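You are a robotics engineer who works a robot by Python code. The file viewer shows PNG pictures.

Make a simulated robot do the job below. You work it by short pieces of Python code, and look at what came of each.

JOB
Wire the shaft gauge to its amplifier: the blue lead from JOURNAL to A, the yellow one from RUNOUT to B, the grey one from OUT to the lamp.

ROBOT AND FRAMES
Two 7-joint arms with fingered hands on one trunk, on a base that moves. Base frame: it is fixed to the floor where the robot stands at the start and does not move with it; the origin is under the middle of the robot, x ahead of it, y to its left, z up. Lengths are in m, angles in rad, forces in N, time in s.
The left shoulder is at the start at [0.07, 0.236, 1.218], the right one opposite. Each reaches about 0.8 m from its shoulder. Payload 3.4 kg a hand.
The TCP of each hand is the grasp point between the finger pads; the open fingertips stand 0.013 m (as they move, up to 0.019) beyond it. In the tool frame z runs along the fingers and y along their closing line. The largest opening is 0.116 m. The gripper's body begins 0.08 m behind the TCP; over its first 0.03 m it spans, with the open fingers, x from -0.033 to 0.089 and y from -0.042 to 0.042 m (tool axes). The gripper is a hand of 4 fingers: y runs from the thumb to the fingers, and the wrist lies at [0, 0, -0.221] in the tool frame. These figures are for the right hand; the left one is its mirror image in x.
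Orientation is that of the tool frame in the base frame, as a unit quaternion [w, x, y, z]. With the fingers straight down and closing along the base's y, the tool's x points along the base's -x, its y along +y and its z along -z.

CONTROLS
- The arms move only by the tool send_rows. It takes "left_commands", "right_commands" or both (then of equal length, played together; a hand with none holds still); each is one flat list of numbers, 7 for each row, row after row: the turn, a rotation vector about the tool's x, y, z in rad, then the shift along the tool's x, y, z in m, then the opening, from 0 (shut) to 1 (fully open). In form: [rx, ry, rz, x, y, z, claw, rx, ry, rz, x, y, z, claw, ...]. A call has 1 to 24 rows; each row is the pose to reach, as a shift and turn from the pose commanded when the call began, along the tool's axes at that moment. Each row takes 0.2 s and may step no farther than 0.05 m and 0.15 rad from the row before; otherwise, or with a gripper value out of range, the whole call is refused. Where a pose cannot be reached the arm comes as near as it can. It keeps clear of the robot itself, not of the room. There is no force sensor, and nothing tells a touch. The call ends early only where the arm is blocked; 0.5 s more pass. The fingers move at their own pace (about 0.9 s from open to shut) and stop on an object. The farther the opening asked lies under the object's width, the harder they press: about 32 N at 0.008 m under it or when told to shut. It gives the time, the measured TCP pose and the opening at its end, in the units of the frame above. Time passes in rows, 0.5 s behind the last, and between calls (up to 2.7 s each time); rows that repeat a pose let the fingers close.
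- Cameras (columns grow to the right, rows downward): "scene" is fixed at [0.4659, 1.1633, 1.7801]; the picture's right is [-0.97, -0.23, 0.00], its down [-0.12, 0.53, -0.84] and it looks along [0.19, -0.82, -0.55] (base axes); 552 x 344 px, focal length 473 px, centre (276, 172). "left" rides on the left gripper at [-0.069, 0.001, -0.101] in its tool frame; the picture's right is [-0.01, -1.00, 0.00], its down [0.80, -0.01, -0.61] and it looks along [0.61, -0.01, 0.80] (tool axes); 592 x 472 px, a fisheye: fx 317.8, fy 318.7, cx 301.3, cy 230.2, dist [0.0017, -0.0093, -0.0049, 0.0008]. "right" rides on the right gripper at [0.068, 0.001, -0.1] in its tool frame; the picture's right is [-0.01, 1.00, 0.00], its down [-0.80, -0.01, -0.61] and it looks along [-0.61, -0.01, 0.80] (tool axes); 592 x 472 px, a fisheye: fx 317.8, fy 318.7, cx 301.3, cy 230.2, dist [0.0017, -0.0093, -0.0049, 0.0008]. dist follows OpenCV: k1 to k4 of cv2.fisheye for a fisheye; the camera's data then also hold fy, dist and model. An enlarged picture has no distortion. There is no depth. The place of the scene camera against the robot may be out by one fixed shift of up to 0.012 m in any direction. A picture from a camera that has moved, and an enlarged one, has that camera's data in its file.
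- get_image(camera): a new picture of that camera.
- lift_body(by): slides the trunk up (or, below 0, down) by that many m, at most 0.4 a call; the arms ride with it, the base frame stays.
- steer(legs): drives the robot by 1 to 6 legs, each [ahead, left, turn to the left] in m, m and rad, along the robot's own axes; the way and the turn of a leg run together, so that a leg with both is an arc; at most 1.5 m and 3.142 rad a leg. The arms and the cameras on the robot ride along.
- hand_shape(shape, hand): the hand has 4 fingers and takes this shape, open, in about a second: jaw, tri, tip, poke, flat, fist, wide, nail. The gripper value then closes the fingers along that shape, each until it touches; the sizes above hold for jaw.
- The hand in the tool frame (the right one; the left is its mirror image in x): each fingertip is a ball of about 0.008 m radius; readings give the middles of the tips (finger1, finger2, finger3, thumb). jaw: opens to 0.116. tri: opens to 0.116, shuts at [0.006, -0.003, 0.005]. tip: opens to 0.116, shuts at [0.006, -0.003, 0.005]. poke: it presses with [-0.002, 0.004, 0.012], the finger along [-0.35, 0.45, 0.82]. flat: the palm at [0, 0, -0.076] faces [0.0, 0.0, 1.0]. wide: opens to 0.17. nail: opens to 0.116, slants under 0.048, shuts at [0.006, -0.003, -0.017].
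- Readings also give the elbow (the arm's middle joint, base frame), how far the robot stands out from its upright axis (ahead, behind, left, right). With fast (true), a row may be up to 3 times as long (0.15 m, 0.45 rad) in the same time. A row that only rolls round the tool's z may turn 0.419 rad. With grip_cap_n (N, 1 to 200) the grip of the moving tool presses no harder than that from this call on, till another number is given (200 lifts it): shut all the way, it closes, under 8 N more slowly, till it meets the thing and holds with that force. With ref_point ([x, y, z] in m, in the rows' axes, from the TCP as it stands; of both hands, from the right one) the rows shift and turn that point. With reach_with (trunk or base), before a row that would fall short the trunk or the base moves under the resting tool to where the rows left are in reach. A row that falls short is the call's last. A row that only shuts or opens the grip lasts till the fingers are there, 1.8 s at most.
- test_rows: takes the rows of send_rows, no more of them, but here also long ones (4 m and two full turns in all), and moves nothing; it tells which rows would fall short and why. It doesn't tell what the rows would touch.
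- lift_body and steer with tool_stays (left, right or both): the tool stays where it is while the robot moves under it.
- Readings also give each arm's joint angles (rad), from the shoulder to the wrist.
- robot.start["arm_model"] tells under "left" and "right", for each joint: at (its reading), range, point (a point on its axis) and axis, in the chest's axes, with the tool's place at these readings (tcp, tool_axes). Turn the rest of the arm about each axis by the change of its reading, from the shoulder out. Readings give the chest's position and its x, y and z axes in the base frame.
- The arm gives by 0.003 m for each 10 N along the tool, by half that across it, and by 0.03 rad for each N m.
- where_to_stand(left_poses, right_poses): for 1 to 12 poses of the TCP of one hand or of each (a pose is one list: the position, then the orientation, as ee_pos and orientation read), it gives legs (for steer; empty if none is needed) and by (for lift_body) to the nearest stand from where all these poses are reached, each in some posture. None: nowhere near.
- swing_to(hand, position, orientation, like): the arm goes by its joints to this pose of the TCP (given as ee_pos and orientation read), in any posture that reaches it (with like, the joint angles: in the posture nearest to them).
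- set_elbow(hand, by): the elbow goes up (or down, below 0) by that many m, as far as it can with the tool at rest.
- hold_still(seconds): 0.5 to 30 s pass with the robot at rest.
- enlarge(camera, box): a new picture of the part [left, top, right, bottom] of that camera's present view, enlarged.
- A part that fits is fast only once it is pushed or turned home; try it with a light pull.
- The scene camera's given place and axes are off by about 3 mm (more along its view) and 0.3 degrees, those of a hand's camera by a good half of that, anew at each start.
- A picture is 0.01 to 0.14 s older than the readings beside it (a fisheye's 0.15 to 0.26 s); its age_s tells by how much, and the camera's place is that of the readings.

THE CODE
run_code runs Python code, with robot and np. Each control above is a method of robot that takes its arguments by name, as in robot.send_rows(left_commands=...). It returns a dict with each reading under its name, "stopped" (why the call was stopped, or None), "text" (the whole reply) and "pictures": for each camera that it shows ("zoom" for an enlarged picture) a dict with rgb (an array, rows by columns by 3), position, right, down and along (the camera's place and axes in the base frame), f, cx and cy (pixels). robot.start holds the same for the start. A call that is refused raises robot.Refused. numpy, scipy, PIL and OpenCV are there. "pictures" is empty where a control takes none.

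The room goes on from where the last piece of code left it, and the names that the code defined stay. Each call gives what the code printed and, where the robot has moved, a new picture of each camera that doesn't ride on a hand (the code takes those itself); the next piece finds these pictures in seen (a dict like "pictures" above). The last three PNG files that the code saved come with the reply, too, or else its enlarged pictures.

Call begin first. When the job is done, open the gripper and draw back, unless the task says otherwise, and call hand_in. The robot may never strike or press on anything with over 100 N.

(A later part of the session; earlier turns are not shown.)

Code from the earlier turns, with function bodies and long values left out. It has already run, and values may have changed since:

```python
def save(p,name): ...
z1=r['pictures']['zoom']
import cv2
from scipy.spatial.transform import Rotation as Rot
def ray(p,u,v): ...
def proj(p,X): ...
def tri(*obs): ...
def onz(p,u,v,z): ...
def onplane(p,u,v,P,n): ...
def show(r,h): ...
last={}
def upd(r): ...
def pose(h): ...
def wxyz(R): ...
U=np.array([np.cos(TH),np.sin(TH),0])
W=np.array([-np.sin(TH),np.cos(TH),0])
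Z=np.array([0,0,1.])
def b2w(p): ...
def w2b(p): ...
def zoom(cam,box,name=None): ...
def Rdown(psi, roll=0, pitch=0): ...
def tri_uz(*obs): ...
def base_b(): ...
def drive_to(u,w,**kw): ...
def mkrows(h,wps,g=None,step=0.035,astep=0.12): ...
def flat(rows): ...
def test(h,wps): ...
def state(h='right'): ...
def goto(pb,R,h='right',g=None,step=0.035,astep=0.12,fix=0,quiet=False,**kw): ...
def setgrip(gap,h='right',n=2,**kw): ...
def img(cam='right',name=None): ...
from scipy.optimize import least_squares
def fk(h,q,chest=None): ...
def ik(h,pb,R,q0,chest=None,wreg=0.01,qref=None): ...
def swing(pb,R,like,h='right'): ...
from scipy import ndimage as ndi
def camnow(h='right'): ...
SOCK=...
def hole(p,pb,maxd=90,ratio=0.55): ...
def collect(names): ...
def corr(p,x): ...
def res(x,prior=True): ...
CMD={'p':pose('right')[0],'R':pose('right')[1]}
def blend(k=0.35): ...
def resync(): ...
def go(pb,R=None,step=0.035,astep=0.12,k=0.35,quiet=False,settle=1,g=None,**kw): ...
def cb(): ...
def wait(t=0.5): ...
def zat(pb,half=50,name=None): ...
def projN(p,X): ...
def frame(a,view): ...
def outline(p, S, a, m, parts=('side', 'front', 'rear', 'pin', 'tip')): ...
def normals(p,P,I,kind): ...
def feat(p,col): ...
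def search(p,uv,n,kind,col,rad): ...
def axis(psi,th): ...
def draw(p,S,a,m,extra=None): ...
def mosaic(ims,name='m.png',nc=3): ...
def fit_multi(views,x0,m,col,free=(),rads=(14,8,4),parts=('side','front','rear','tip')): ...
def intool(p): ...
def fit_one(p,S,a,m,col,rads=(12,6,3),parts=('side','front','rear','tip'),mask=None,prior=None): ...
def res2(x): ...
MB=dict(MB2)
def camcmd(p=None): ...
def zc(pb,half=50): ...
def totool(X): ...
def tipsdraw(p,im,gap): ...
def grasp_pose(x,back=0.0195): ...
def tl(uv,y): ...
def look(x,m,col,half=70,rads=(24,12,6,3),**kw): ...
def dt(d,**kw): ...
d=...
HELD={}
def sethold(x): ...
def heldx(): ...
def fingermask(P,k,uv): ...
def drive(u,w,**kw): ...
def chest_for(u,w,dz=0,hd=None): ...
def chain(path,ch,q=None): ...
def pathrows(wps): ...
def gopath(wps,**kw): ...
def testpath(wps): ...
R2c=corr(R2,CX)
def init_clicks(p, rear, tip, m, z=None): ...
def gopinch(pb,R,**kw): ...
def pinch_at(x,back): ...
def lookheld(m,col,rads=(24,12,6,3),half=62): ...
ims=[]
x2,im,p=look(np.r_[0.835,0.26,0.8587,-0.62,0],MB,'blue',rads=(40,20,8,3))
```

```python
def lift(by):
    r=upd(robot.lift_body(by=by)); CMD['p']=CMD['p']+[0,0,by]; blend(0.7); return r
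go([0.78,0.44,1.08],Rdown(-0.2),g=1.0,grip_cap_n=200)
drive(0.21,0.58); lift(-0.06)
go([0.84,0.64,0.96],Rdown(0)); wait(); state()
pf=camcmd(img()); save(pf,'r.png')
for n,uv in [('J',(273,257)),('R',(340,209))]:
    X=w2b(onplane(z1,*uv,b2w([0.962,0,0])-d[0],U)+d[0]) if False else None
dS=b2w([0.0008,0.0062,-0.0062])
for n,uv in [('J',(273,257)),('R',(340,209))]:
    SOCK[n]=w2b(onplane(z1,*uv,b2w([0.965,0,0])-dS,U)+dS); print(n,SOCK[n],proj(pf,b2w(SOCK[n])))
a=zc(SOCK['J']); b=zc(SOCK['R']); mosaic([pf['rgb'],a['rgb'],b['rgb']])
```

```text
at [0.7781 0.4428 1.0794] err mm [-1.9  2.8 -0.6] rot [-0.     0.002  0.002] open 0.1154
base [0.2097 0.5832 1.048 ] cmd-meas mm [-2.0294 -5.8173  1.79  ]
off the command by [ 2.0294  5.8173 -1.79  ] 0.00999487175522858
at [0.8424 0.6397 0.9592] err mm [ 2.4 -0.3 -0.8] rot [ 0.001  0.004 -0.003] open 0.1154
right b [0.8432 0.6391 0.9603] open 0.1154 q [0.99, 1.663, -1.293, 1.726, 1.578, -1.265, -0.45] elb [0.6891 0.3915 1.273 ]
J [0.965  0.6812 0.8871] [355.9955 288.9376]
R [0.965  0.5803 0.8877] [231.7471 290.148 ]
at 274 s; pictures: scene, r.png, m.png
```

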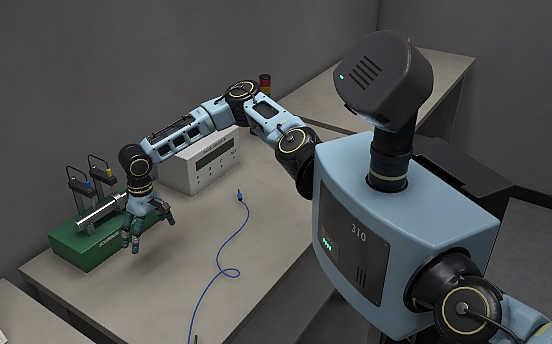

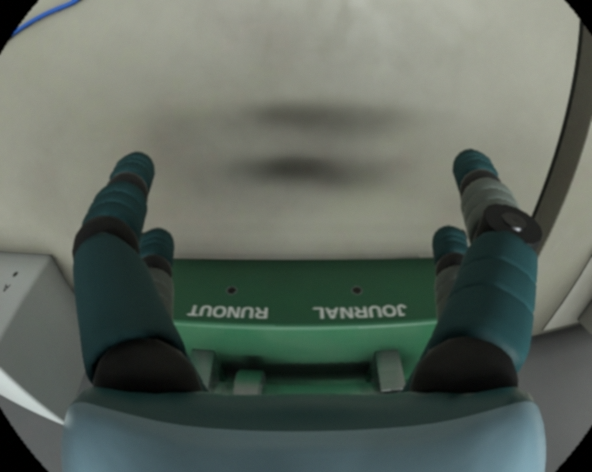

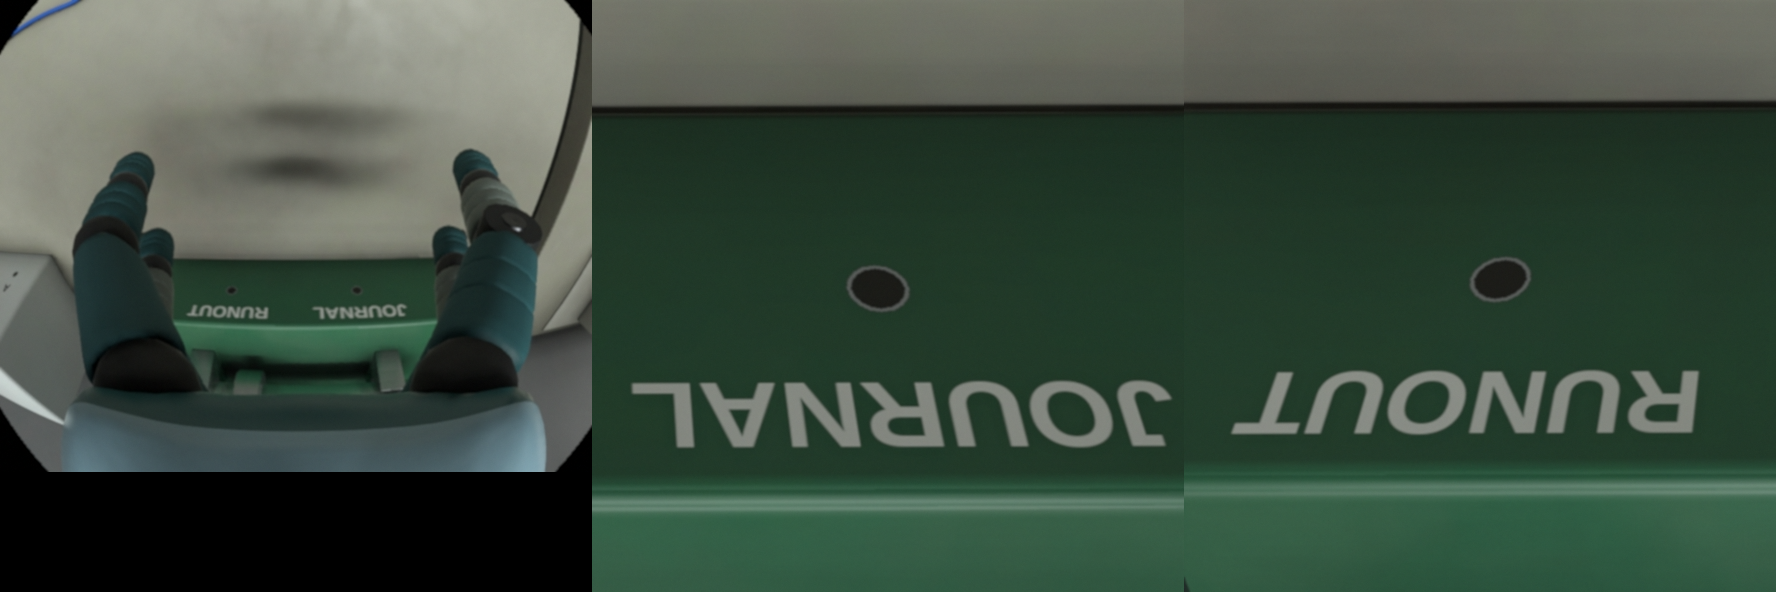

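```python
def ringfit(p,S,r,fpsi=0,rads=(22,10,4,3),mask=None):
    n=np.cos(fpsi)*U+np.sin(fpsi)*W; e1=np.cross(Z,n); ang=np.linspace(0,2*np.pi,48,endpoint=False)
    F=ndi.gaussian_filter(p['rgb'].astype(float).mean(2),0.8); S=b2w(S); x=np.array([0,0,r])
    dirs=np.cos(ang)[:,None]*e1+np.sin(ang)[:,None]*Z
    def pts(x): return projN(p,S+x[0]*e1+x[1]*Z+x[2]*dirs)
    # coarse: best shift of the rim template
    uv=pts(x); c=uv.mean(0); t=np.roll(uv,-1,0)-np.roll(uv,1,0); nn=np.column_stack([t[:,1],-t[:,0]]); nn/=np.linalg.norm(nn,axis=1)[:,None]; nn*=np.sign(((uv-c)*nn).sum(1))[:,None]
    sh=np.array([(a,b) for a in range(-rads[0]*3,rads[0]*3+1,1) for b in range(-rads[0]*3,rads[0]*3+1,1)],float)
    def samp(Q): return ndi.map_coordinates(F,[Q[...,1]-.5,Q[...,0]-.5],order=1,mode='nearest')
    Q=uv[None,::2]+sh[:,None]; o=samp(Q+2*nn[::2]); i_=samp(Q-4*nn[::2]); sc=np.clip((o-i_)/(o+i_+5),-0.3,0.3).mean(1)
    c2=c+sh[np.argmax(sc)]; X=onplane(p,*c2,S,n)-S; x[:2]=[X@e1,X@Z]
    for rad in (6,4,3):
        uv=pts(x); ts=np.arange(-rad,rad+.01,0.25); pr=samp(uv[:,None]+ts[None,:,None]*nn[:,None]); g=ndi.gaussian_filter1d(np.gradient(pr,ts,axis=1),2,axis=1)
        i=g.argmax(1); e=uv+ts[i][:,None]*nn; ok=(i>0)&(i<len(ts)-1)&(g.max(1)>1.5)
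        if mask is not None: ok&=mask(e)
        def f(x):
            d=((pts(x)-e)*nn).sum(1)*ok; return np.r_[np.sign(d)*np.sqrt(np.log1p((d/0.5)**2)),(x[2]-r)/0.0005]
        s=least_squares(f,x,x_scale=1e-3); x=s.x
    C=S+x[0]*e1+x[1]*Z
    return dict(C=w2b(C),uv=projN(p,C)[0],r=x[2],n=int(ok.sum()),rms=float(np.sqrt((s.fun[:-1]**2).sum()/max(1,ok.sum()))),e=e[ok],sc=sc.max())
def survey(ns,poses,r0,fpsi=0):
    ob=[]
    for vi,(pb,R) in enumerate(poses):
        rr=go(pb,R,quiet=True)
        if rr['stopped']: break
        wait()
        for n in ns:
            u,v=proj(camcmd(),b2w(SOCK[n]))
            if not(185<u<420 and 60<v<365): continue
            p=zc(SOCK[n]); h=ringfit(p,SOCK[n],r0[n],fpsi); 
            if h['n']>30 and h['rms']<0.9: ob.append((n,p,h,vi))
            else: print('bad',n,vi,h['n'],h['rms'])
    return ob
def solve(ns,ob,fpsi=0):
    nv=max(o[3] for o in ob)+1
    def camm(p):
        q=dict(p); q['position']=(p['position']+p['meas']['position'])/2
        for k in('right','down','along'): q[k]=p['meas'][k]
        return q
    def f(x):
        out=[]; off=x[3*len(ns):].reshape(nv,3)
        for n,p,h,vi in ob:
            i=ns.index(n); out+=list((projN(camm(p),b2w(x[3*i:3*i+3])+off[vi])[0]-h['uv'])/1.0)
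        return np.r_[out,off.ravel()/0.0006]
    s=least_squares(f,np.r_[np.concatenate([SOCK[n] for n in ns]),np.zeros(3*nv)],x_scale=1e-3)
    sd=np.sqrt(np.diag(np.linalg.inv(s.jac.T@s.jac)))
    for i,n in enumerate(ns):
        SOCK[n]=s.x[3*i:3*i+3].copy(); rs=[]
        for m,p,h,vi in ob:
            if m==n: rs.append(h['r']*np.linalg.norm(b2w(SOCK[n])+s.x[3*len(ns):].reshape(nv,3)[vi]-camm(p)['position'])/np.linalg.norm(b2w(h['C'])-p['position']))
        RAD[n]=float(np.mean(rs)); print(n,SOCK[n],'sd',sd[3*i:3*i+3]*1000,'r mm',np.round(np.array(rs)*1000,3))
    print('chi2',s.cost*2,len(s.fun)-len(s.x))
RAD={n:0.0035 for n in 'ABCJR'}; RAD['OUT']=0.003
ob=survey(['J','R'],[([0.84,0.63,0.96],Rdown(0)),([0.88,0.63,0.90],Rdown(0)),([0.88,0.63,0.98],Rdown(0)),([0.82,0.63,0.895],Rdown(0)),([0.88,0.68,0.90],Rdown(0)),([0.88,0.58,0.90],Rdown(0)),([0.86,0.73,0.92],Rdown(0))],RAD)
solve(['J','R'],ob); d_=SOCK['J']-SOCK['R']; print(d_, 'face psi',-d_[0]/d_[1])
mosaic([ob[-1][1]['rgb'],img()['rgb']])
```

```text
J [0.9626 0.6811 0.892 ] sd [0.825  0.2986 0.7022] r mm [3.637 3.654 3.629 3.663 3.676]
R [0.9624 0.5817 0.8914] sd [0.9279 0.3912 0.8035] r mm [3.651 3.687 3.646 3.696]
chi2 16.540694720128656 12
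[0.0003 0.0994 0.0005] face psi -0.002615033305780155
at 286 s; pictures: scene, m.png
```

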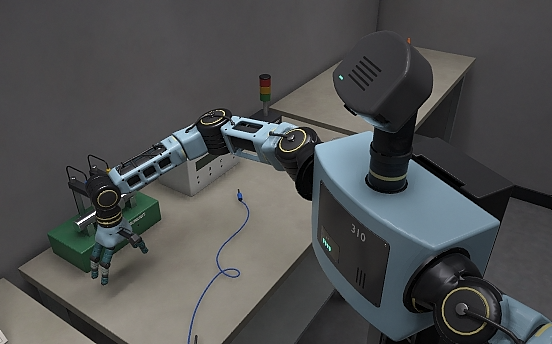

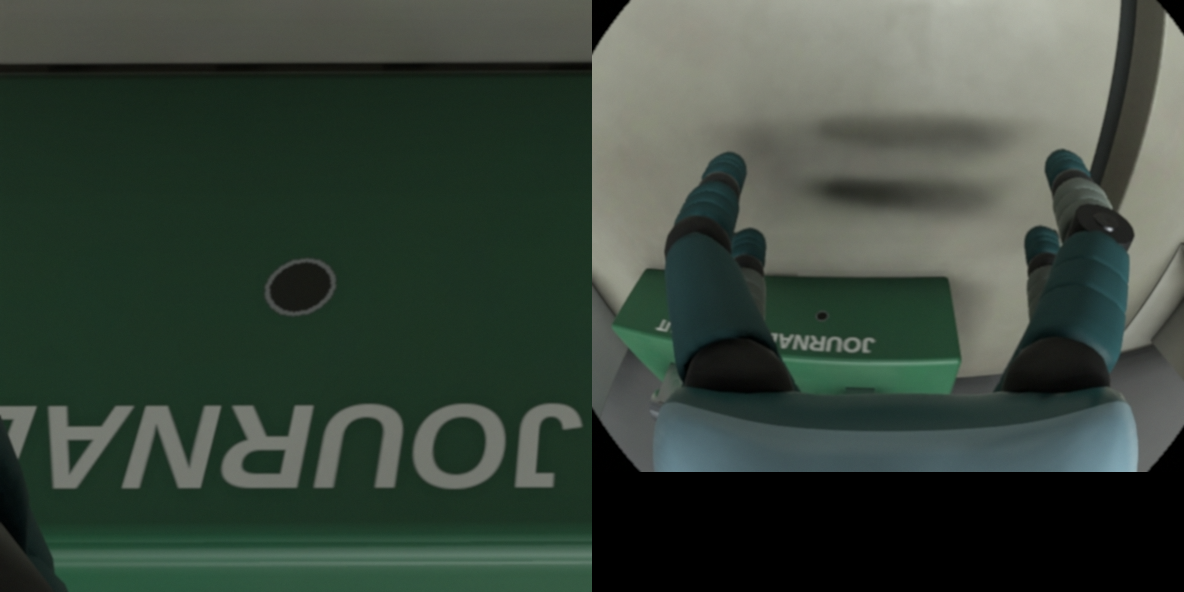

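```python
SOCK['J']=np.array([0.9632,0.6811,0.8913]); SOCK['R']=np.array([0.963,0.5814,0.8911]); RAD['J']=RAD['R']=3.675e-3
print('gauge top',w2b(onplane(ob[-1][1],300,556,b2w(SOCK['J']),U)))
z1s=dict(z1); z1s['position']=z1['position']+dS
for n,a,b in [('probe cap',(216,110),(27,241)),('shaft end',(190,212),(78,226)),('collar',(285,150),(32,172))]:
    X,e=tri((z1s,*a),(R2c,*b)); print(n,w2b(X),e)
go([0.80,0.73,0.96],Rdown(-0.2)); go([0.56,0.80,0.95],Rdown(-0.95)); wait(); state()
v=zc([0.565,0.795,0.8587],half=80); mosaic([v['rgb'],img()['rgb']])
```

```text
gauge top [0.9632 0.6864 0.9261]
probe cap [1.0296 0.6644 1.0585] [0.0028, 0.0028]
shaft end [1.0472 0.7171 0.9455] [0.0047, 0.0047]
collar [1.0421 0.5844 0.9495] [0.0028, 0.0028]
at [0.7991 0.7288 0.9603] err mm [-0.9 -1.2  0.3] rot [-0.002 -0.004  0.004] open 0.1154
at [0.5586 0.7998 0.9535] err mm [-1.4 -0.2  3.5] rot [ 0.001  0.002 -0.001] open 0.1154
right b [0.5586 0.8    0.9535] open 0.1154 q [1.038, 1.044, -1.333, 2.215, 1.225, -1.541, 1.571] elb [0.7122 0.5378 1.1907]
at 290 s; pictures: scene, m.png
```

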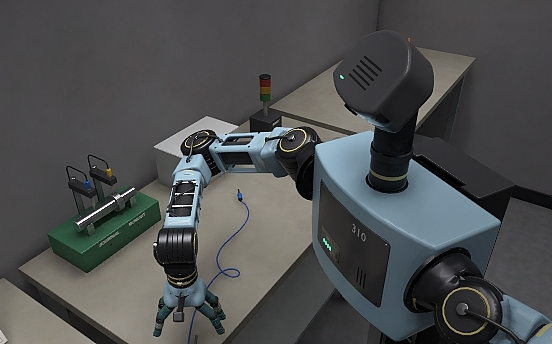

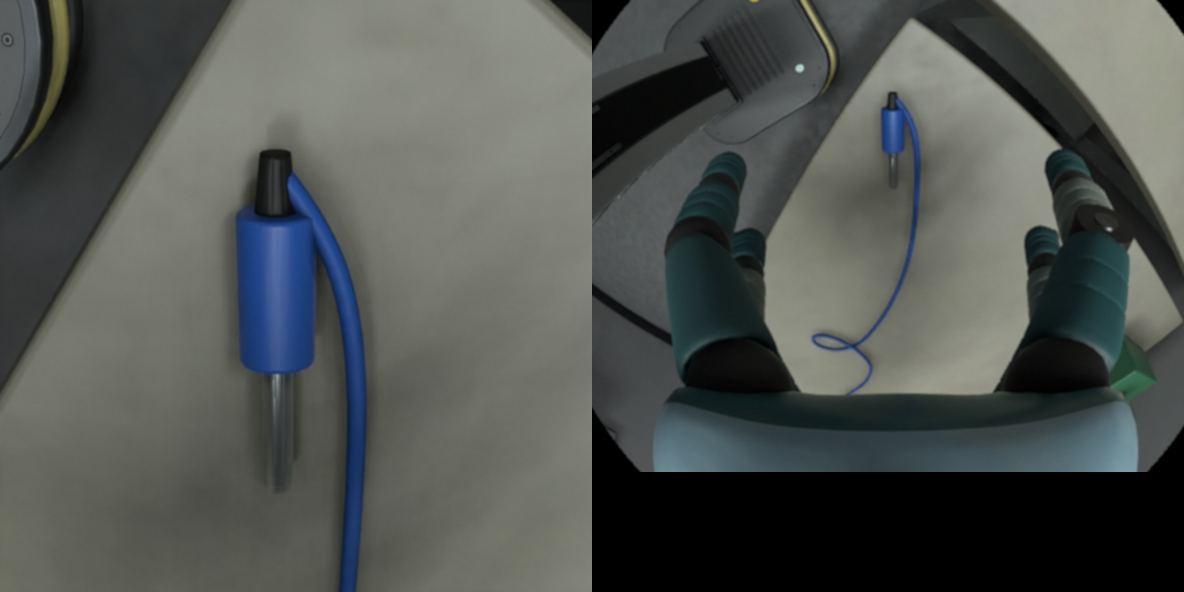

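```python
x0=init_clicks(v,(275,151),(278,478),MB,z=0.8587); xp,im,e=fit_one(v,b2w(x0[:3]),axis(x0[3],0),MB,'blue',rads=(12,8,4,3)); print(xp,e)
def approach(xp,m,col,back=0.019,lean=-0.03,gap=0.026,side=0.0,press=0.0015):
    setgrip(gap,n=3,grip_cap_n=200)
    def tgt(x,dz): return pinch_at(x,back)+np.array([-np.sin(x[3]),np.cos(x[3]),0])*side+[0,0,dz]
    gopinch(tgt(xp,0.020),Rdown(xp[3],0,lean),step=0.02,quiet=True); wait()
    xp,im1,p=look(xp,m,col)
    gopinch(tgt(xp,0.007),Rdown(xp[3],0,lean),step=0.006,quiet=True); wait()
    xp,im2,p=look(xp,m,col)
    return xp,[im1,im2],tgt
xp,ims,tgt=approach(xp,MB,'blue',gap=0.032,side=0.002)
gopinch(tgt(xp,-0.001),Rdown(xp[3],0,-0.03),step=0.003,k=0); wait()
xp,im,p=look(xp,MB,'blue'); mosaic(ims+[im])
```

```text
[ 0.5671  0.7868  0.8565 -0.951   0.0052] 0.28694668459069395
open 0.0317 [[0.0191, 0.0239, 0.0046], [-0.0187, 0.0242, 0.0047], [-0.0183, -0.0235, 0.0054], [0.0191, -0.024, 0.0039]]
plug [ 0.5649  0.7875  0.8591 -0.9521 -0.0047] res 0.3 | tool mm [-36.2  -3.1  21.8] axis [-1.    -0.002 -0.025]
plug [ 0.5648  0.7877  0.859  -0.9512 -0.0067] res 0.31 | tool mm [-37.8  -2.1  11.9] axis [-1.    -0.001 -0.024]
at [0.5435 0.8195 0.8654] err mm [-1.  -0.1  1.8] rot [-0.004  0.001 -0.001] open 0.0322
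plug [ 0.5657  0.7878  0.8587 -0.9525 -0.0099] res 0.34 | tool mm [-38.4  -1.2   3.8] axis [-1.    -0.001 -0.02 ]
at 297 s; pictures: scene, m.png
```

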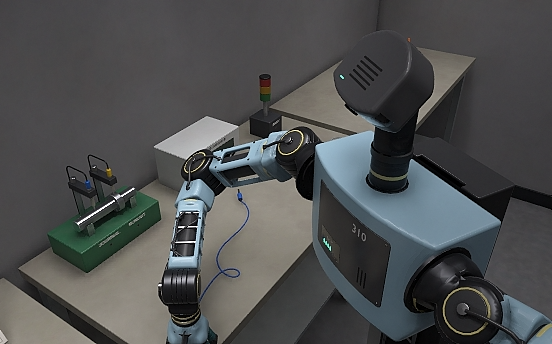

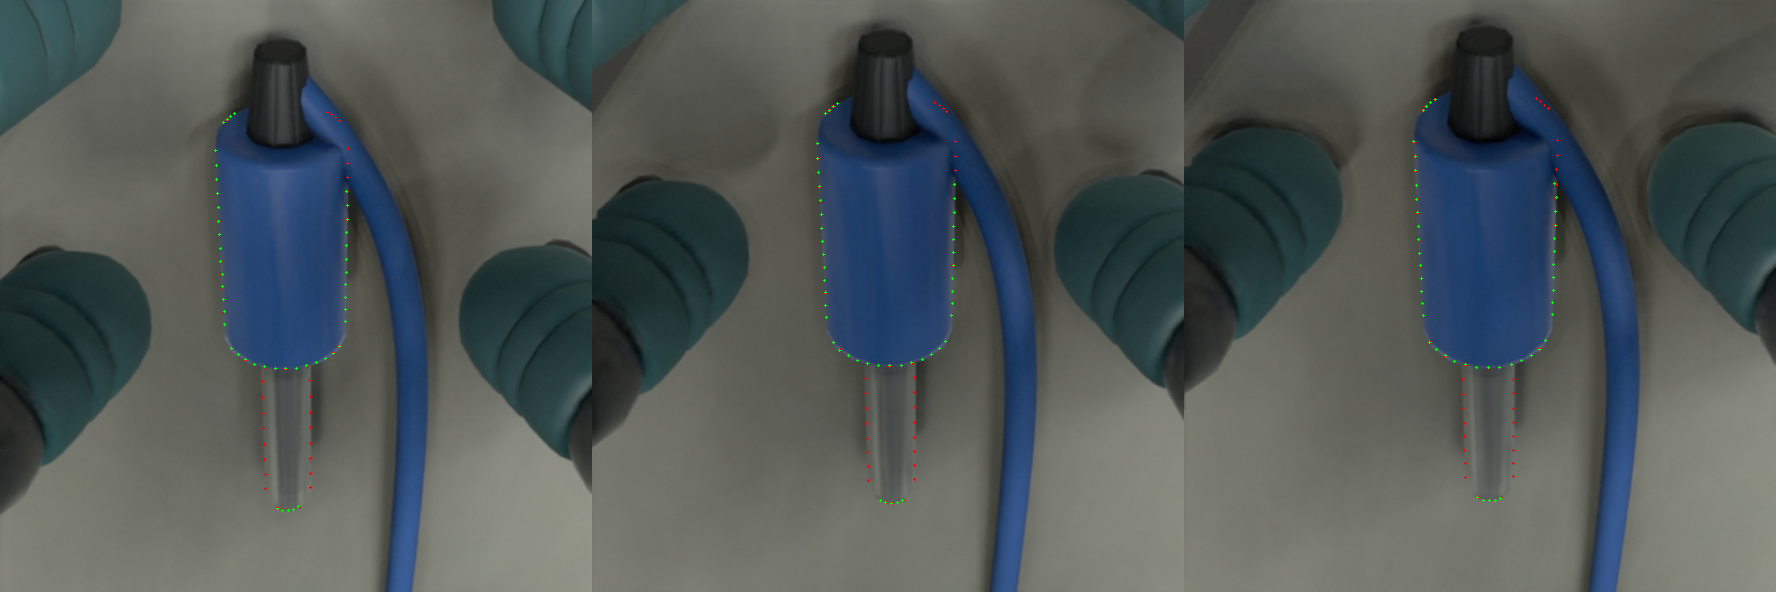

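```python
setgrip(0.0,n=2,grip_cap_n=4); wait()
xp,im1,p=look(xp,MB,'blue',mask=fingermask); sethold(xp)
go(cb()+[0,0,0.006],step=0.003); wait()
x,im2,p=lookheld(MB,'blue')
mosaic([im1,im2,img()['rgb']])
```

```text
open 0.0 [[0.0191, 0.006, 0.0074], [-0.0189, 0.0092, 0.0049], [-0.0188, -0.0194, 0.0056], [0.0193, -0.0042, 0.0059]]
plug [ 0.5594  0.7905  0.865  -1.1767  0.1775] res 0.12 | tool mm [-32.4  -4.7  -2.4] axis [-0.954 -0.22  -0.205]
at [0.5447 0.8217 0.8685] err mm [ 0.3  2.  -1.1] rot [-0.003  0.003  0.002] open 0.0
t 302.2 plug [ 0.5606  0.7901  0.8696 -1.1985  0.2914] res 0.43 | back 16.2 y -0.7 z 3.7 mm, yaw -0.235 pitch 0.314
at 302 s; pictures: scene, m.png
```

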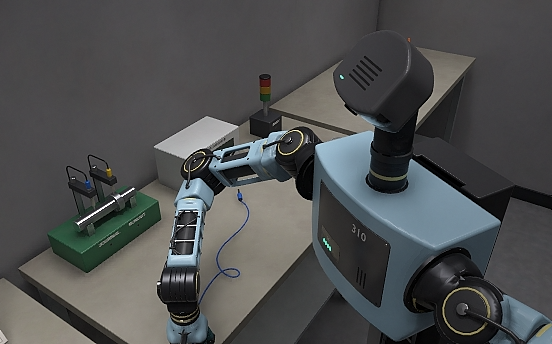

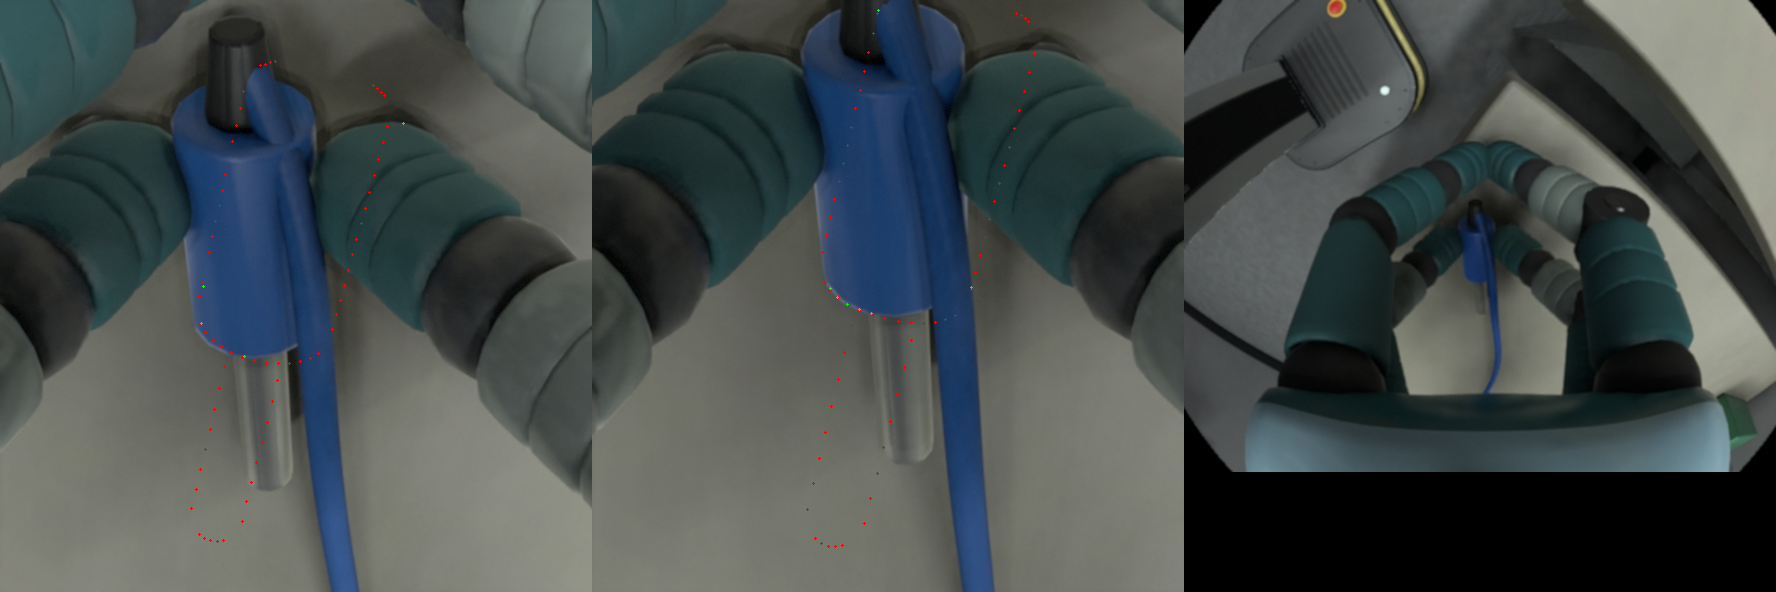

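```python
z0=cb()[2]+0.004
gopath([([0.64,0.82,z0],Rdown(-0.6,0,-0.03),9),([0.76,0.79,z0],Rdown(0.3,0,-0.03),12)]); a=img()['rgb']; s1=img('scene')['rgb']
go([0.76,0.79,0.866],step=0.004,k=0)
setgrip(0.034,n=3,grip_cap_n=4); wait()
go(cb()+[0,0,0.05],step=0.012); wait()
v=zc([0.79,0.80,0.8587],half=90)
mosaic([a,s1,v['rgb'],img()['rgb']],nc=2)
```

```text
right b [0.7583 0.7899 0.874 ] open 0.0 q [1.052, 1.157, -1.436, 1.585, 1.382, -1.239, -0.377] elb [0.7176 0.5064 1.2024]
at [0.7607 0.7897 0.8657] err mm [ 0.7 -0.3 -0.3] rot [ 0.005  0.001 -0.004] open 0.0
open 0.034 [[0.0193, 0.0251, 0.0056], [-0.0189, 0.0241, 0.0053], [-0.0194, -0.0251, 0.0054], [0.0191, -0.0253, 0.0041]]
at [0.7601 0.7903 0.9157] err mm [ 0.1  0.3 -0.3] rot [ 0.005  0.001 -0.004] open 0.0341
at 312 s; pictures: scene, m.png
```

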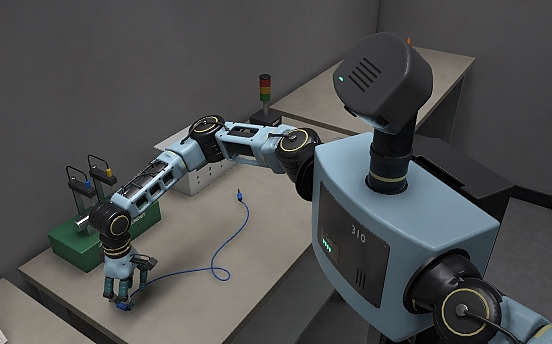

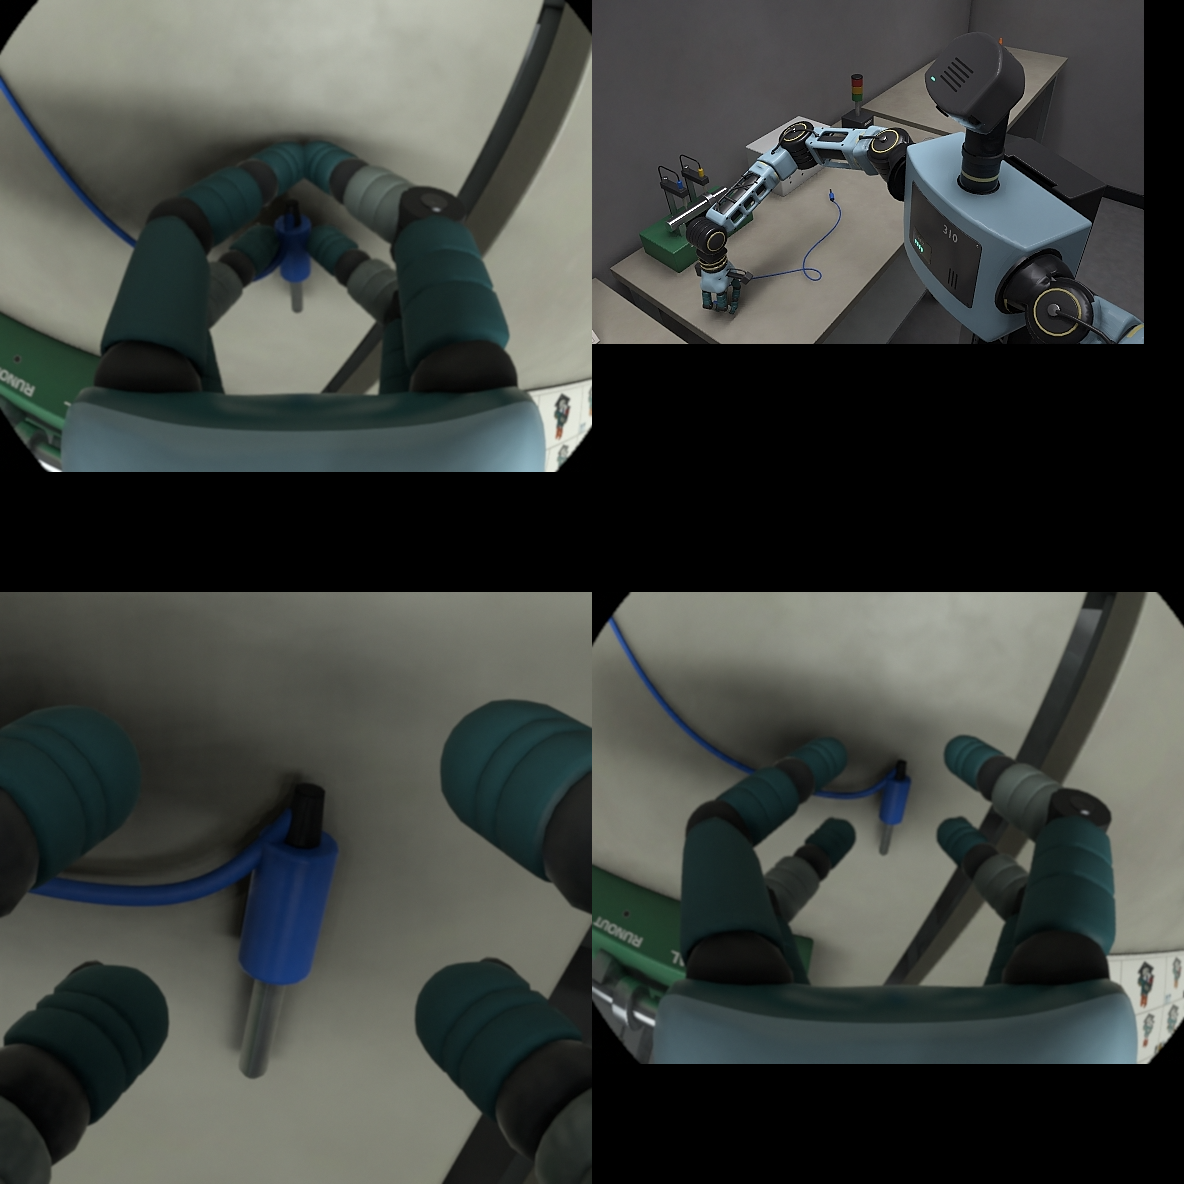

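```python
x0=init_clicks(v,(310,790-592),(253,1064-592),MB,z=0.8587); xp,im,e=fit_one(v,b2w(x0[:3]),axis(x0[3],0),MB,'blue',rads=(12,8,4,3)); print(xp,e)
xp,ims,tgt=approach(xp,MB,'blue',gap=0.022,back=0.007)
gopinch(tgt(xp,0.0),Rdown(xp[3],0,-0.03),step=0.003,k=0); wait()
setgrip(0.0,n=2,grip_cap_n=3); wait()
xp,im,p=look(xp,MB,'blue'); ims.append(im); mosaic(ims)
```

```text
[ 0.8059  0.8006  0.8589  0.1145 -0.0028] 0.3097507178632893
open 0.0214 [[0.019, 0.0189, 0.005], [-0.0183, 0.0176, 0.0052], [-0.0195, -0.018, 0.005], [0.0189, -0.0192, 0.0047]]
plug [ 0.8064  0.8012  0.8602  0.1092 -0.0033] res 0.55 | tool mm [-26.9   1.1  23.8] axis [-1.    -0.005 -0.028]
plug [ 0.8063  0.8007  0.86    0.1107 -0.0069] res 0.55 | tool mm [-25.9  -0.4  11.4] axis [-1.     0.002 -0.023]
at [0.7812 0.798  0.865 ] err mm [ 0.6  0.1 -0.6] rot [ 0.     0.    -0.002] open 0.0216
open 0.0002 [[0.0188, 0.0057, 0.0049], [-0.0196, 0.0135, 0.0042], [-0.0185, -0.0142, 0.0045], [0.0189, -0.0035, 0.0055]]
plug [ 0.8076  0.7996  0.8593  0.0623 -0.0019] res 0.63 | tool mm [-27.2  -1.2   5.4] axis [-0.998 -0.048 -0.028]
at 320 s; pictures: scene, m.png
```

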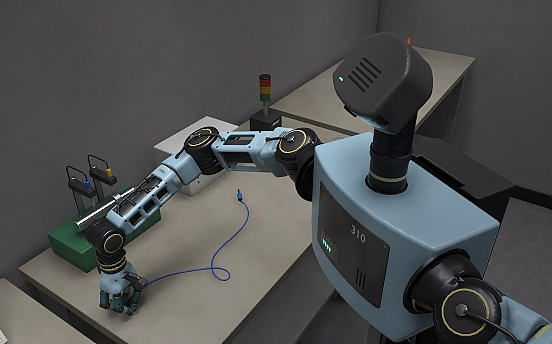

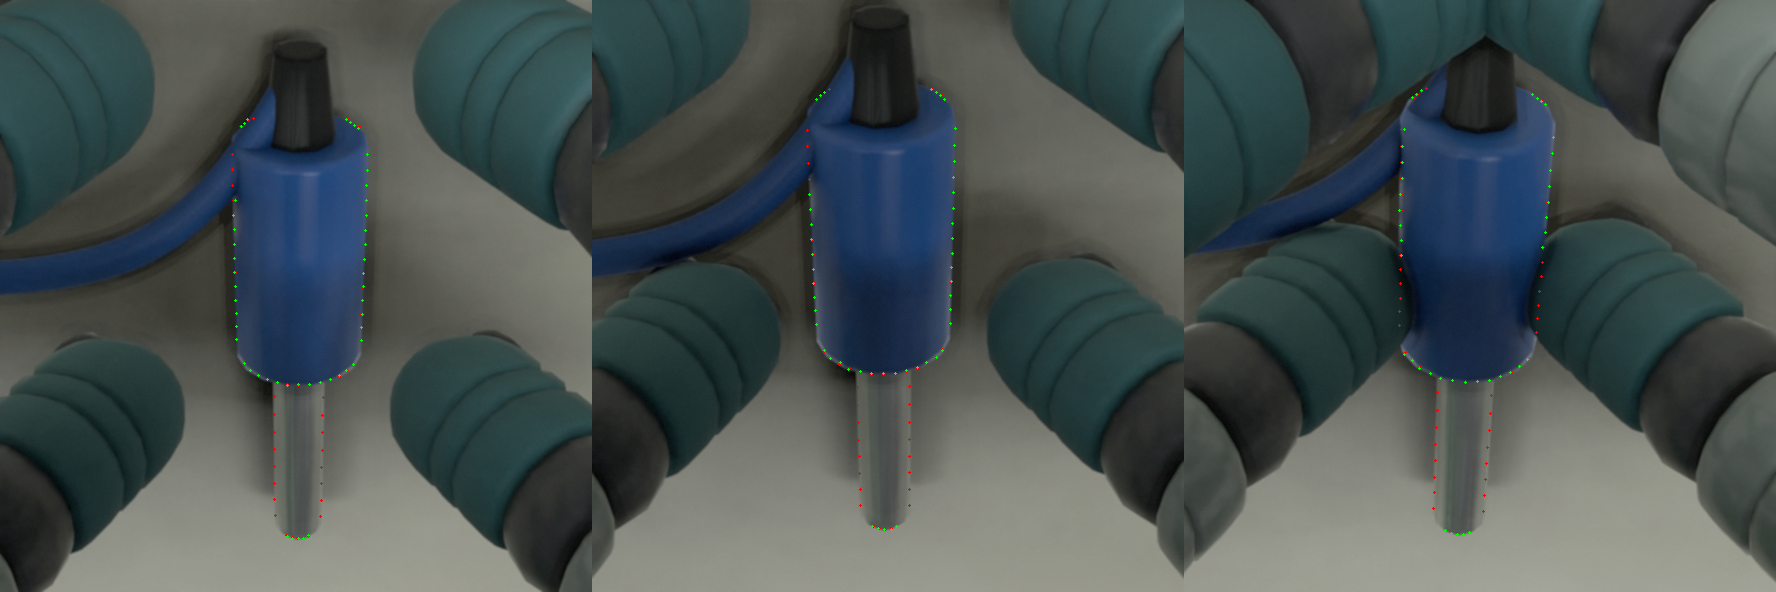

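```python
sethold(xp)
piv=xp[:3]-w2b(axis(xp[3],0))*0.038; c=cb(); R_=CMD['R']; wps=[(c+[0,0,0.004],R_,1)]
for t in np.linspace(0.1,0.8,8):
    Q=Rot.from_rotvec([0,0,t]); wps.append((piv+Q.apply(c-piv)+[0,0,0.004],Q*R_,1))
wps.append((wps[-1][0]-[0,0,0.0035],wps[-1][1],2))
gopath(wps); xh=heldx()
setgrip(0.026,n=3,grip_cap_n=4); wait()
go(cb()+[0,0,0.025],step=0.012); wait()
xp,im,p=look(np.r_[xh[:2],0.859,xh[3],0],MB,'blue',rads=(40,20,8,3))
mosaic([im,img()['rgb']])
```

```text
right b [0.777  0.8063 0.8673] open 0.0002 q [1.082, 1.07, -1.45, 1.442, 1.388, -1.257, -1.047] elb [0.7164 0.5303 1.1928]
open 0.0255 [[0.0191, 0.0218, 0.0051], [-0.0196, 0.0212, 0.0051], [-0.0189, -0.021, 0.0045], [0.0196, -0.0207, 0.0051]]
at [0.7759 0.8054 0.8915] err mm [-1.  -0.5 -0.2] rot [ 0.001 -0.001 -0.   ] open 0.0255
plug [ 0.7965  0.8255  0.8601  0.8833 -0.0051] res 0.36 | tool mm [-28.7  -3.6  30.7] axis [-0.999 -0.027 -0.023]
at 327 s; pictures: scene, m.png
```

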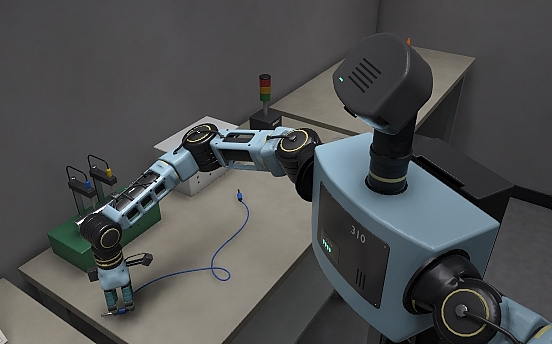

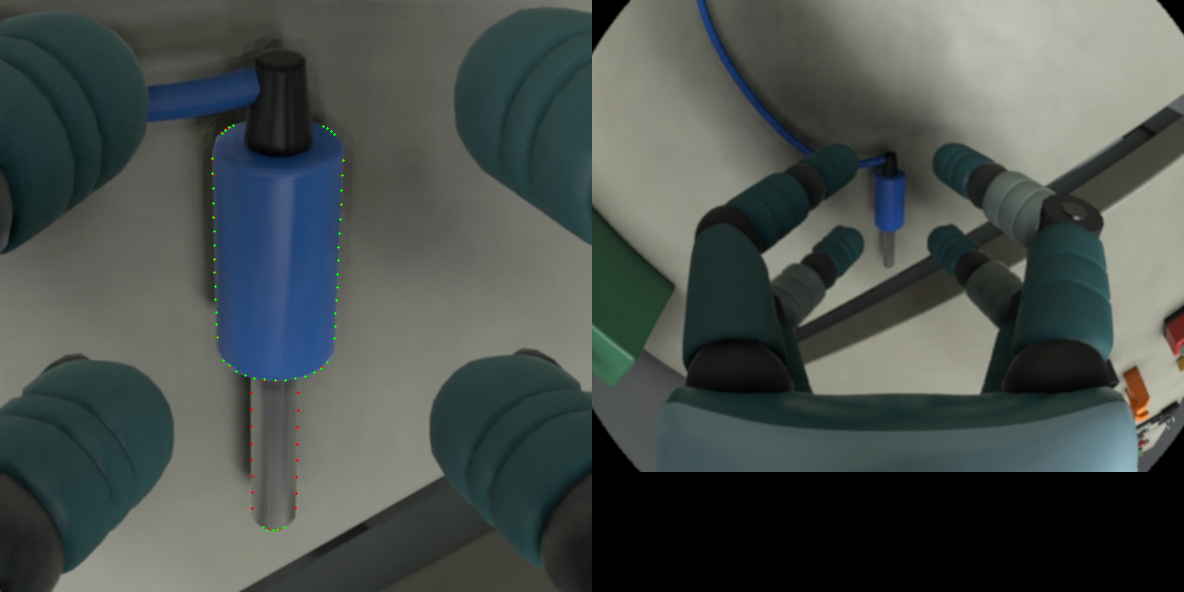

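```python
def nrm(fpsi): return np.cos(fpsi)*U+np.sin(fpsi)*W
def aim_pose(S,gap,m,fpsi=0,roll=0):
    a=nrm(fpsi); at=HELD['a']/np.linalg.norm(HELD['a'])
    yt=np.array([0,1.,0]); yt=yt-(yt@at)*at; yt/=np.linalg.norm(yt)
    yw=Rot.from_rotvec(a*roll).apply(np.cross(Z,a))
    R=Rot.from_matrix(np.column_stack([a,yw,np.cross(a,yw)])@np.column_stack([at,yt,np.cross(at,yt)]).T)
    return w2b(b2w(S)-a*gap-R.apply(HELD['S']+at*m['Lp'])),R
def see_socket(n,fpsi=0,S0_=None):
    S=SOCK[n] if S0_ is None else S0_
    p=zc(S); h=ringfit(p,S,RAD[n],fpsi); o=p['position']; C=b2w(h['C']); d=(C-o)/np.linalg.norm(C-o)
    d1=(b2w(SOCK[n])-o)@d; d2=np.linalg.norm(C-o)*RAD[n]/h['r']
    Sm=w2b(o+d*(0.55*d1+0.45*d2))
    print('socket',n,Sm,'vs map mm',np.round((Sm-SOCK[n])*1e3,1),'depth map %.1f size %.1f'%(d1*1e3,d2*1e3),'n',h['n'],'rms %.2f'%h['rms'])
    im=np.clip(255*(p['rgb']/255.)**0.75,0,255).astype(np.uint8).copy()
    for q in h['e']: cv2.circle(im,(int(q[0]),int(q[1])),1,(0,255,0),-1)
    return Sm,im,h
def tip_err(Sm,m,fpsi=0):
    x=heldx(); T=x[:3]+w2b(axis(x[3],x[4]))*m['Lp']; e=T-Sm; a=w2b(nrm(fpsi))
    print('tip: gap %.1f side %.1f up %.1f mm; yaw %.3f pitch %.3f'%(-e@a*1e3,e@np.cross(Z,a)*1e3,e[2]*1e3,x[3]-fpsi,x[4]))
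def pick(xp,m,col,tgt,lean,cap=5):
    gopinch(tgt(xp,-0.0012),Rdown(xp[3],0,lean),step=0.003,k=0,quiet=True); wait()
    xp,im1,p=look(xp,m,col)
    setgrip(0.0,n=2,grip_cap_n=cap); wait()
    xp,im2,p=look(xp,m,col,mask=fingermask); sethold(xp)
    go(cb()+[0,0,0.016],step=0.006,quiet=True)
    x,im3,p=lookheld(m,col)
    return [im1,im2,im3]
xp,ims,tgt=approach(xp,MB,'blue',gap=0.024,back=0.020,lean=-0.02)
ims=pick(xp,MB,'blue',tgt,-0.02,cap=5)
if HELD['e']<0.7 and abs(HELD['P'][2]-0.005)<0.002:
    pb,R=aim_pose(SOCK['J'],0.06,MB); go(pb,R,step=0.018,astep=0.08)
    x,im,p=lookheld(MB,'blue')
    pb,R=aim_pose(SOCK['J'],0.014,MB); go(pb,R,step=0.012,astep=0.08); wait()
    x,im,p=lookheld(MB,'blue'); Sm,im2,h=see_socket('J'); tip_err(Sm,MB)
    ims+=[im,im2,zoom('scene',[85,225,145,275])['rgb']]
mosaic(ims)
```

```text
open 0.0242 [[0.0191, 0.0197, 0.005], [-0.0194, 0.0197, 0.0047], [-0.0191, -0.0205, 0.0039], [0.019, -0.0208, 0.0048]]
plug [0.7959 0.8257 0.8606 0.8835 0.0001] res 0.33 | tool mm [-39.4   0.2  23.8] axis [-1.    -0.001 -0.023]
plug [ 0.7956  0.8252  0.8597  0.8806 -0.0069] res 0.35 | tool mm [-38.3   0.6  12.1] axis [-1.    -0.002 -0.013]
plug [ 0.7965  0.825   0.8591  0.8799 -0.007 ] res 0.3 | tool mm [-39.4  -0.8   4.1] axis [-1.    -0.001 -0.013]
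open 0.0001 [[0.0187, 0.0081, 0.0046], [-0.0184, 0.0116, 0.0036], [-0.0182, -0.0148, 0.0047], [0.0188, -0.0046, 0.0059]]
plug [ 0.7974  0.8244  0.8585  0.8801 -0.0066] res 0.34 | tool mm [-39.5  -1.9   4.6] axis [-1.    -0.001 -0.013]
t 335.0 plug [ 0.797   0.8238  0.8742  0.8865 -0.0127] res 0.4 | back 20.2 y -2.1 z 4.8 mm, yaw 0.005 pitch 0.006
at [0.8357 0.6826 0.8953] err mm [ 1.2 -0.6 -0.9] rot [ 0.003  0.008 -0.   ] open 0.0001
t 337.9 plug [ 0.8745  0.6809  0.8903 -0.007  -0.0062] res 0.36 | back 20.7 y -1.9 z 5.3 mm, yaw -0.002 pitch 0.003
at [0.8805 0.6834 0.8959] err mm [ 0.5  0.5 -0.7] rot [-0.005  0.002 -0.007] open 0.0001
t 339.8 plug [ 0.9197  0.6812  0.8912 -0.0012 -0.002 ] res 0.44 | back 20.5 y -1.9 z 5.0 mm, yaw -0.001 pitch 0.002
socket J [0.9623 0.6808 0.8911] vs map mm [-0.9 -0.3 -0.2] depth map 181.8 size 180.5 n 48 rms 0.64
tip: gap 13.2 side 0.4 up 0.1 mm; yaw -0.001 pitch -0.002
at 340 s; pictures: scene, m.png
```

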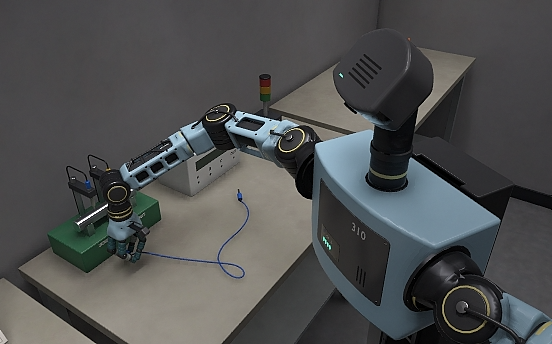

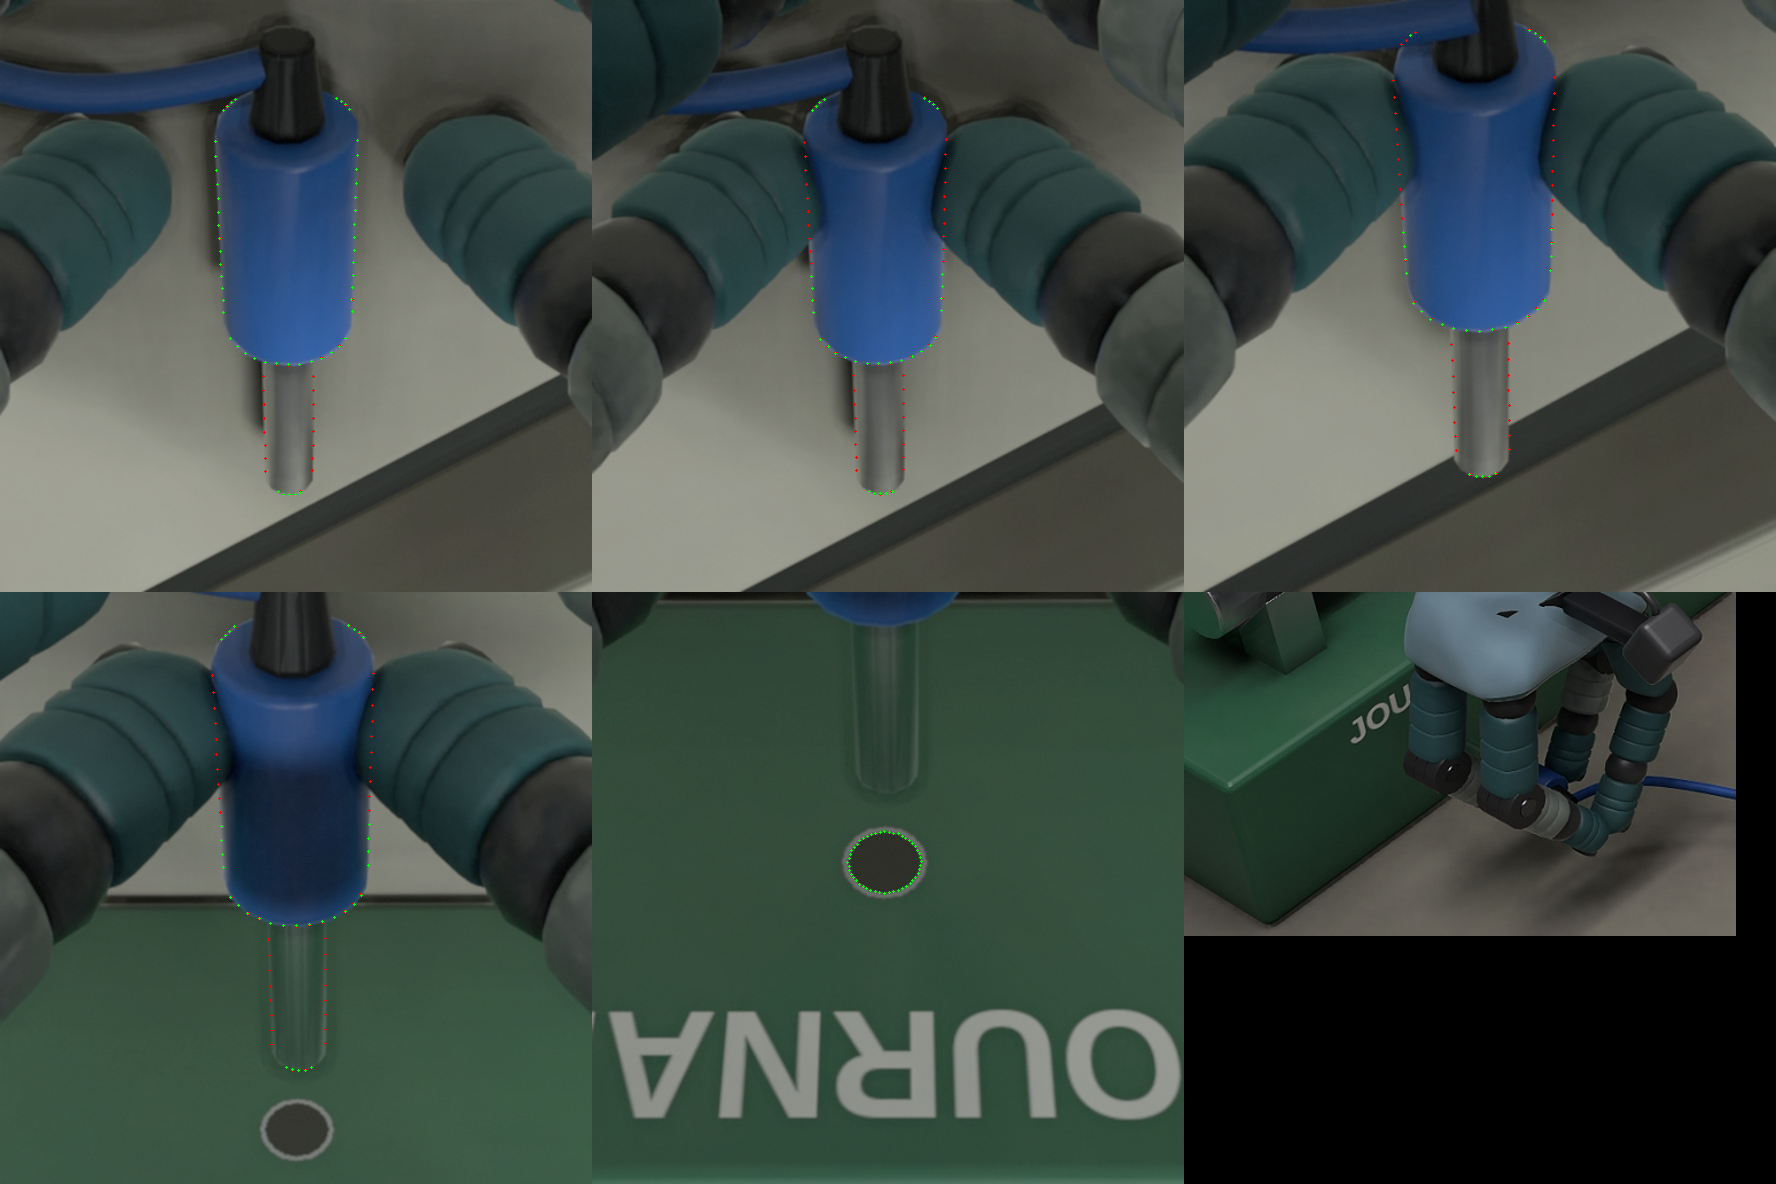

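```python
def peek(m,col,parts=('side','front','rear')):
    # plug in the hand, without updating HELD
    x0=heldx(); p=zc(x0[:3]+w2b(axis(x0[3],x0[4]))*0.002,half=62)
    x,im,e=fit_one(p,b2w(x0[:3]),axis(x0[3],x0[4]),m,col,rads=(24,12,6,3),mask=fingermask,parts=parts)
    a=w2b(axis(x0[3],x0[4])); dd=x[:3]-x0[:3]
    print('t',last['time_s'],'in hand: along %.1f side %.1f up %.1f mm, dyaw %.3f dpitch %.3f res %.2f | arm lag mm'%(dd@a*1e3,dd@np.cross(Z,a)*1e3,dd[2]*1e3,x[3]-x0[3],x[4]-x0[4],e),np.round(w2b(pose('right')[0]-CMD['p'])*1e3,1))
    return dd@a,im,p
def feed(Sm,gaps,m,col,fpsi=0,roll=0,step=0.003,tol=0.0025,**kw):
    ims=[]
    for g in gaps:
        pb,R=aim_pose(Sm,g,m,fpsi,roll); r=go(pb,R,step=step,k=0,quiet=True,**kw); wait()
        print('gap',g,end=' '); s_,im,p=peek(m,col); ims.append(im)
        if r['stopped'] or s_<-tol: print('held back'); break
    return ims
ims=feed(Sm,[0.003,-0.002,-0.006,-0.013,-0.020],MB,'blue'); mosaic(ims)
```

```text
gap 0.003 t 341.4 in hand: along -0.2 side -0.1 up 0.1 mm, dyaw -0.002 dpitch -0.002 res 0.47 | arm lag mm [-0.1  1.5 -0.2]
gap -0.002 t 342.7 in hand: along -0.7 side -0.0 up 0.5 mm, dyaw -0.001 dpitch -0.023 res 0.46 | arm lag mm [ 1.1 -0.4  0.1]
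gap -0.006 t 344.1 in hand: along -0.8 side -0.1 up 0.7 mm, dyaw -0.006 dpitch -0.025 res 0.44 | arm lag mm [ 0.1  0.6 -0.2]
gap -0.013 t 345.7 in hand: along -1.0 side -0.4 up 0.3 mm, dyaw -0.021 dpitch -0.019 res 0.47 | arm lag mm [-2.8  1.4  1.8]
gap -0.02 t 347.1 in hand: along -0.8 side -0.4 up 0.1 mm, dyaw -0.016 dpitch -0.010 res 0.49 | arm lag mm [-1.5  1.1  0.6]
at 347 s; pictures: scene, m.png
```

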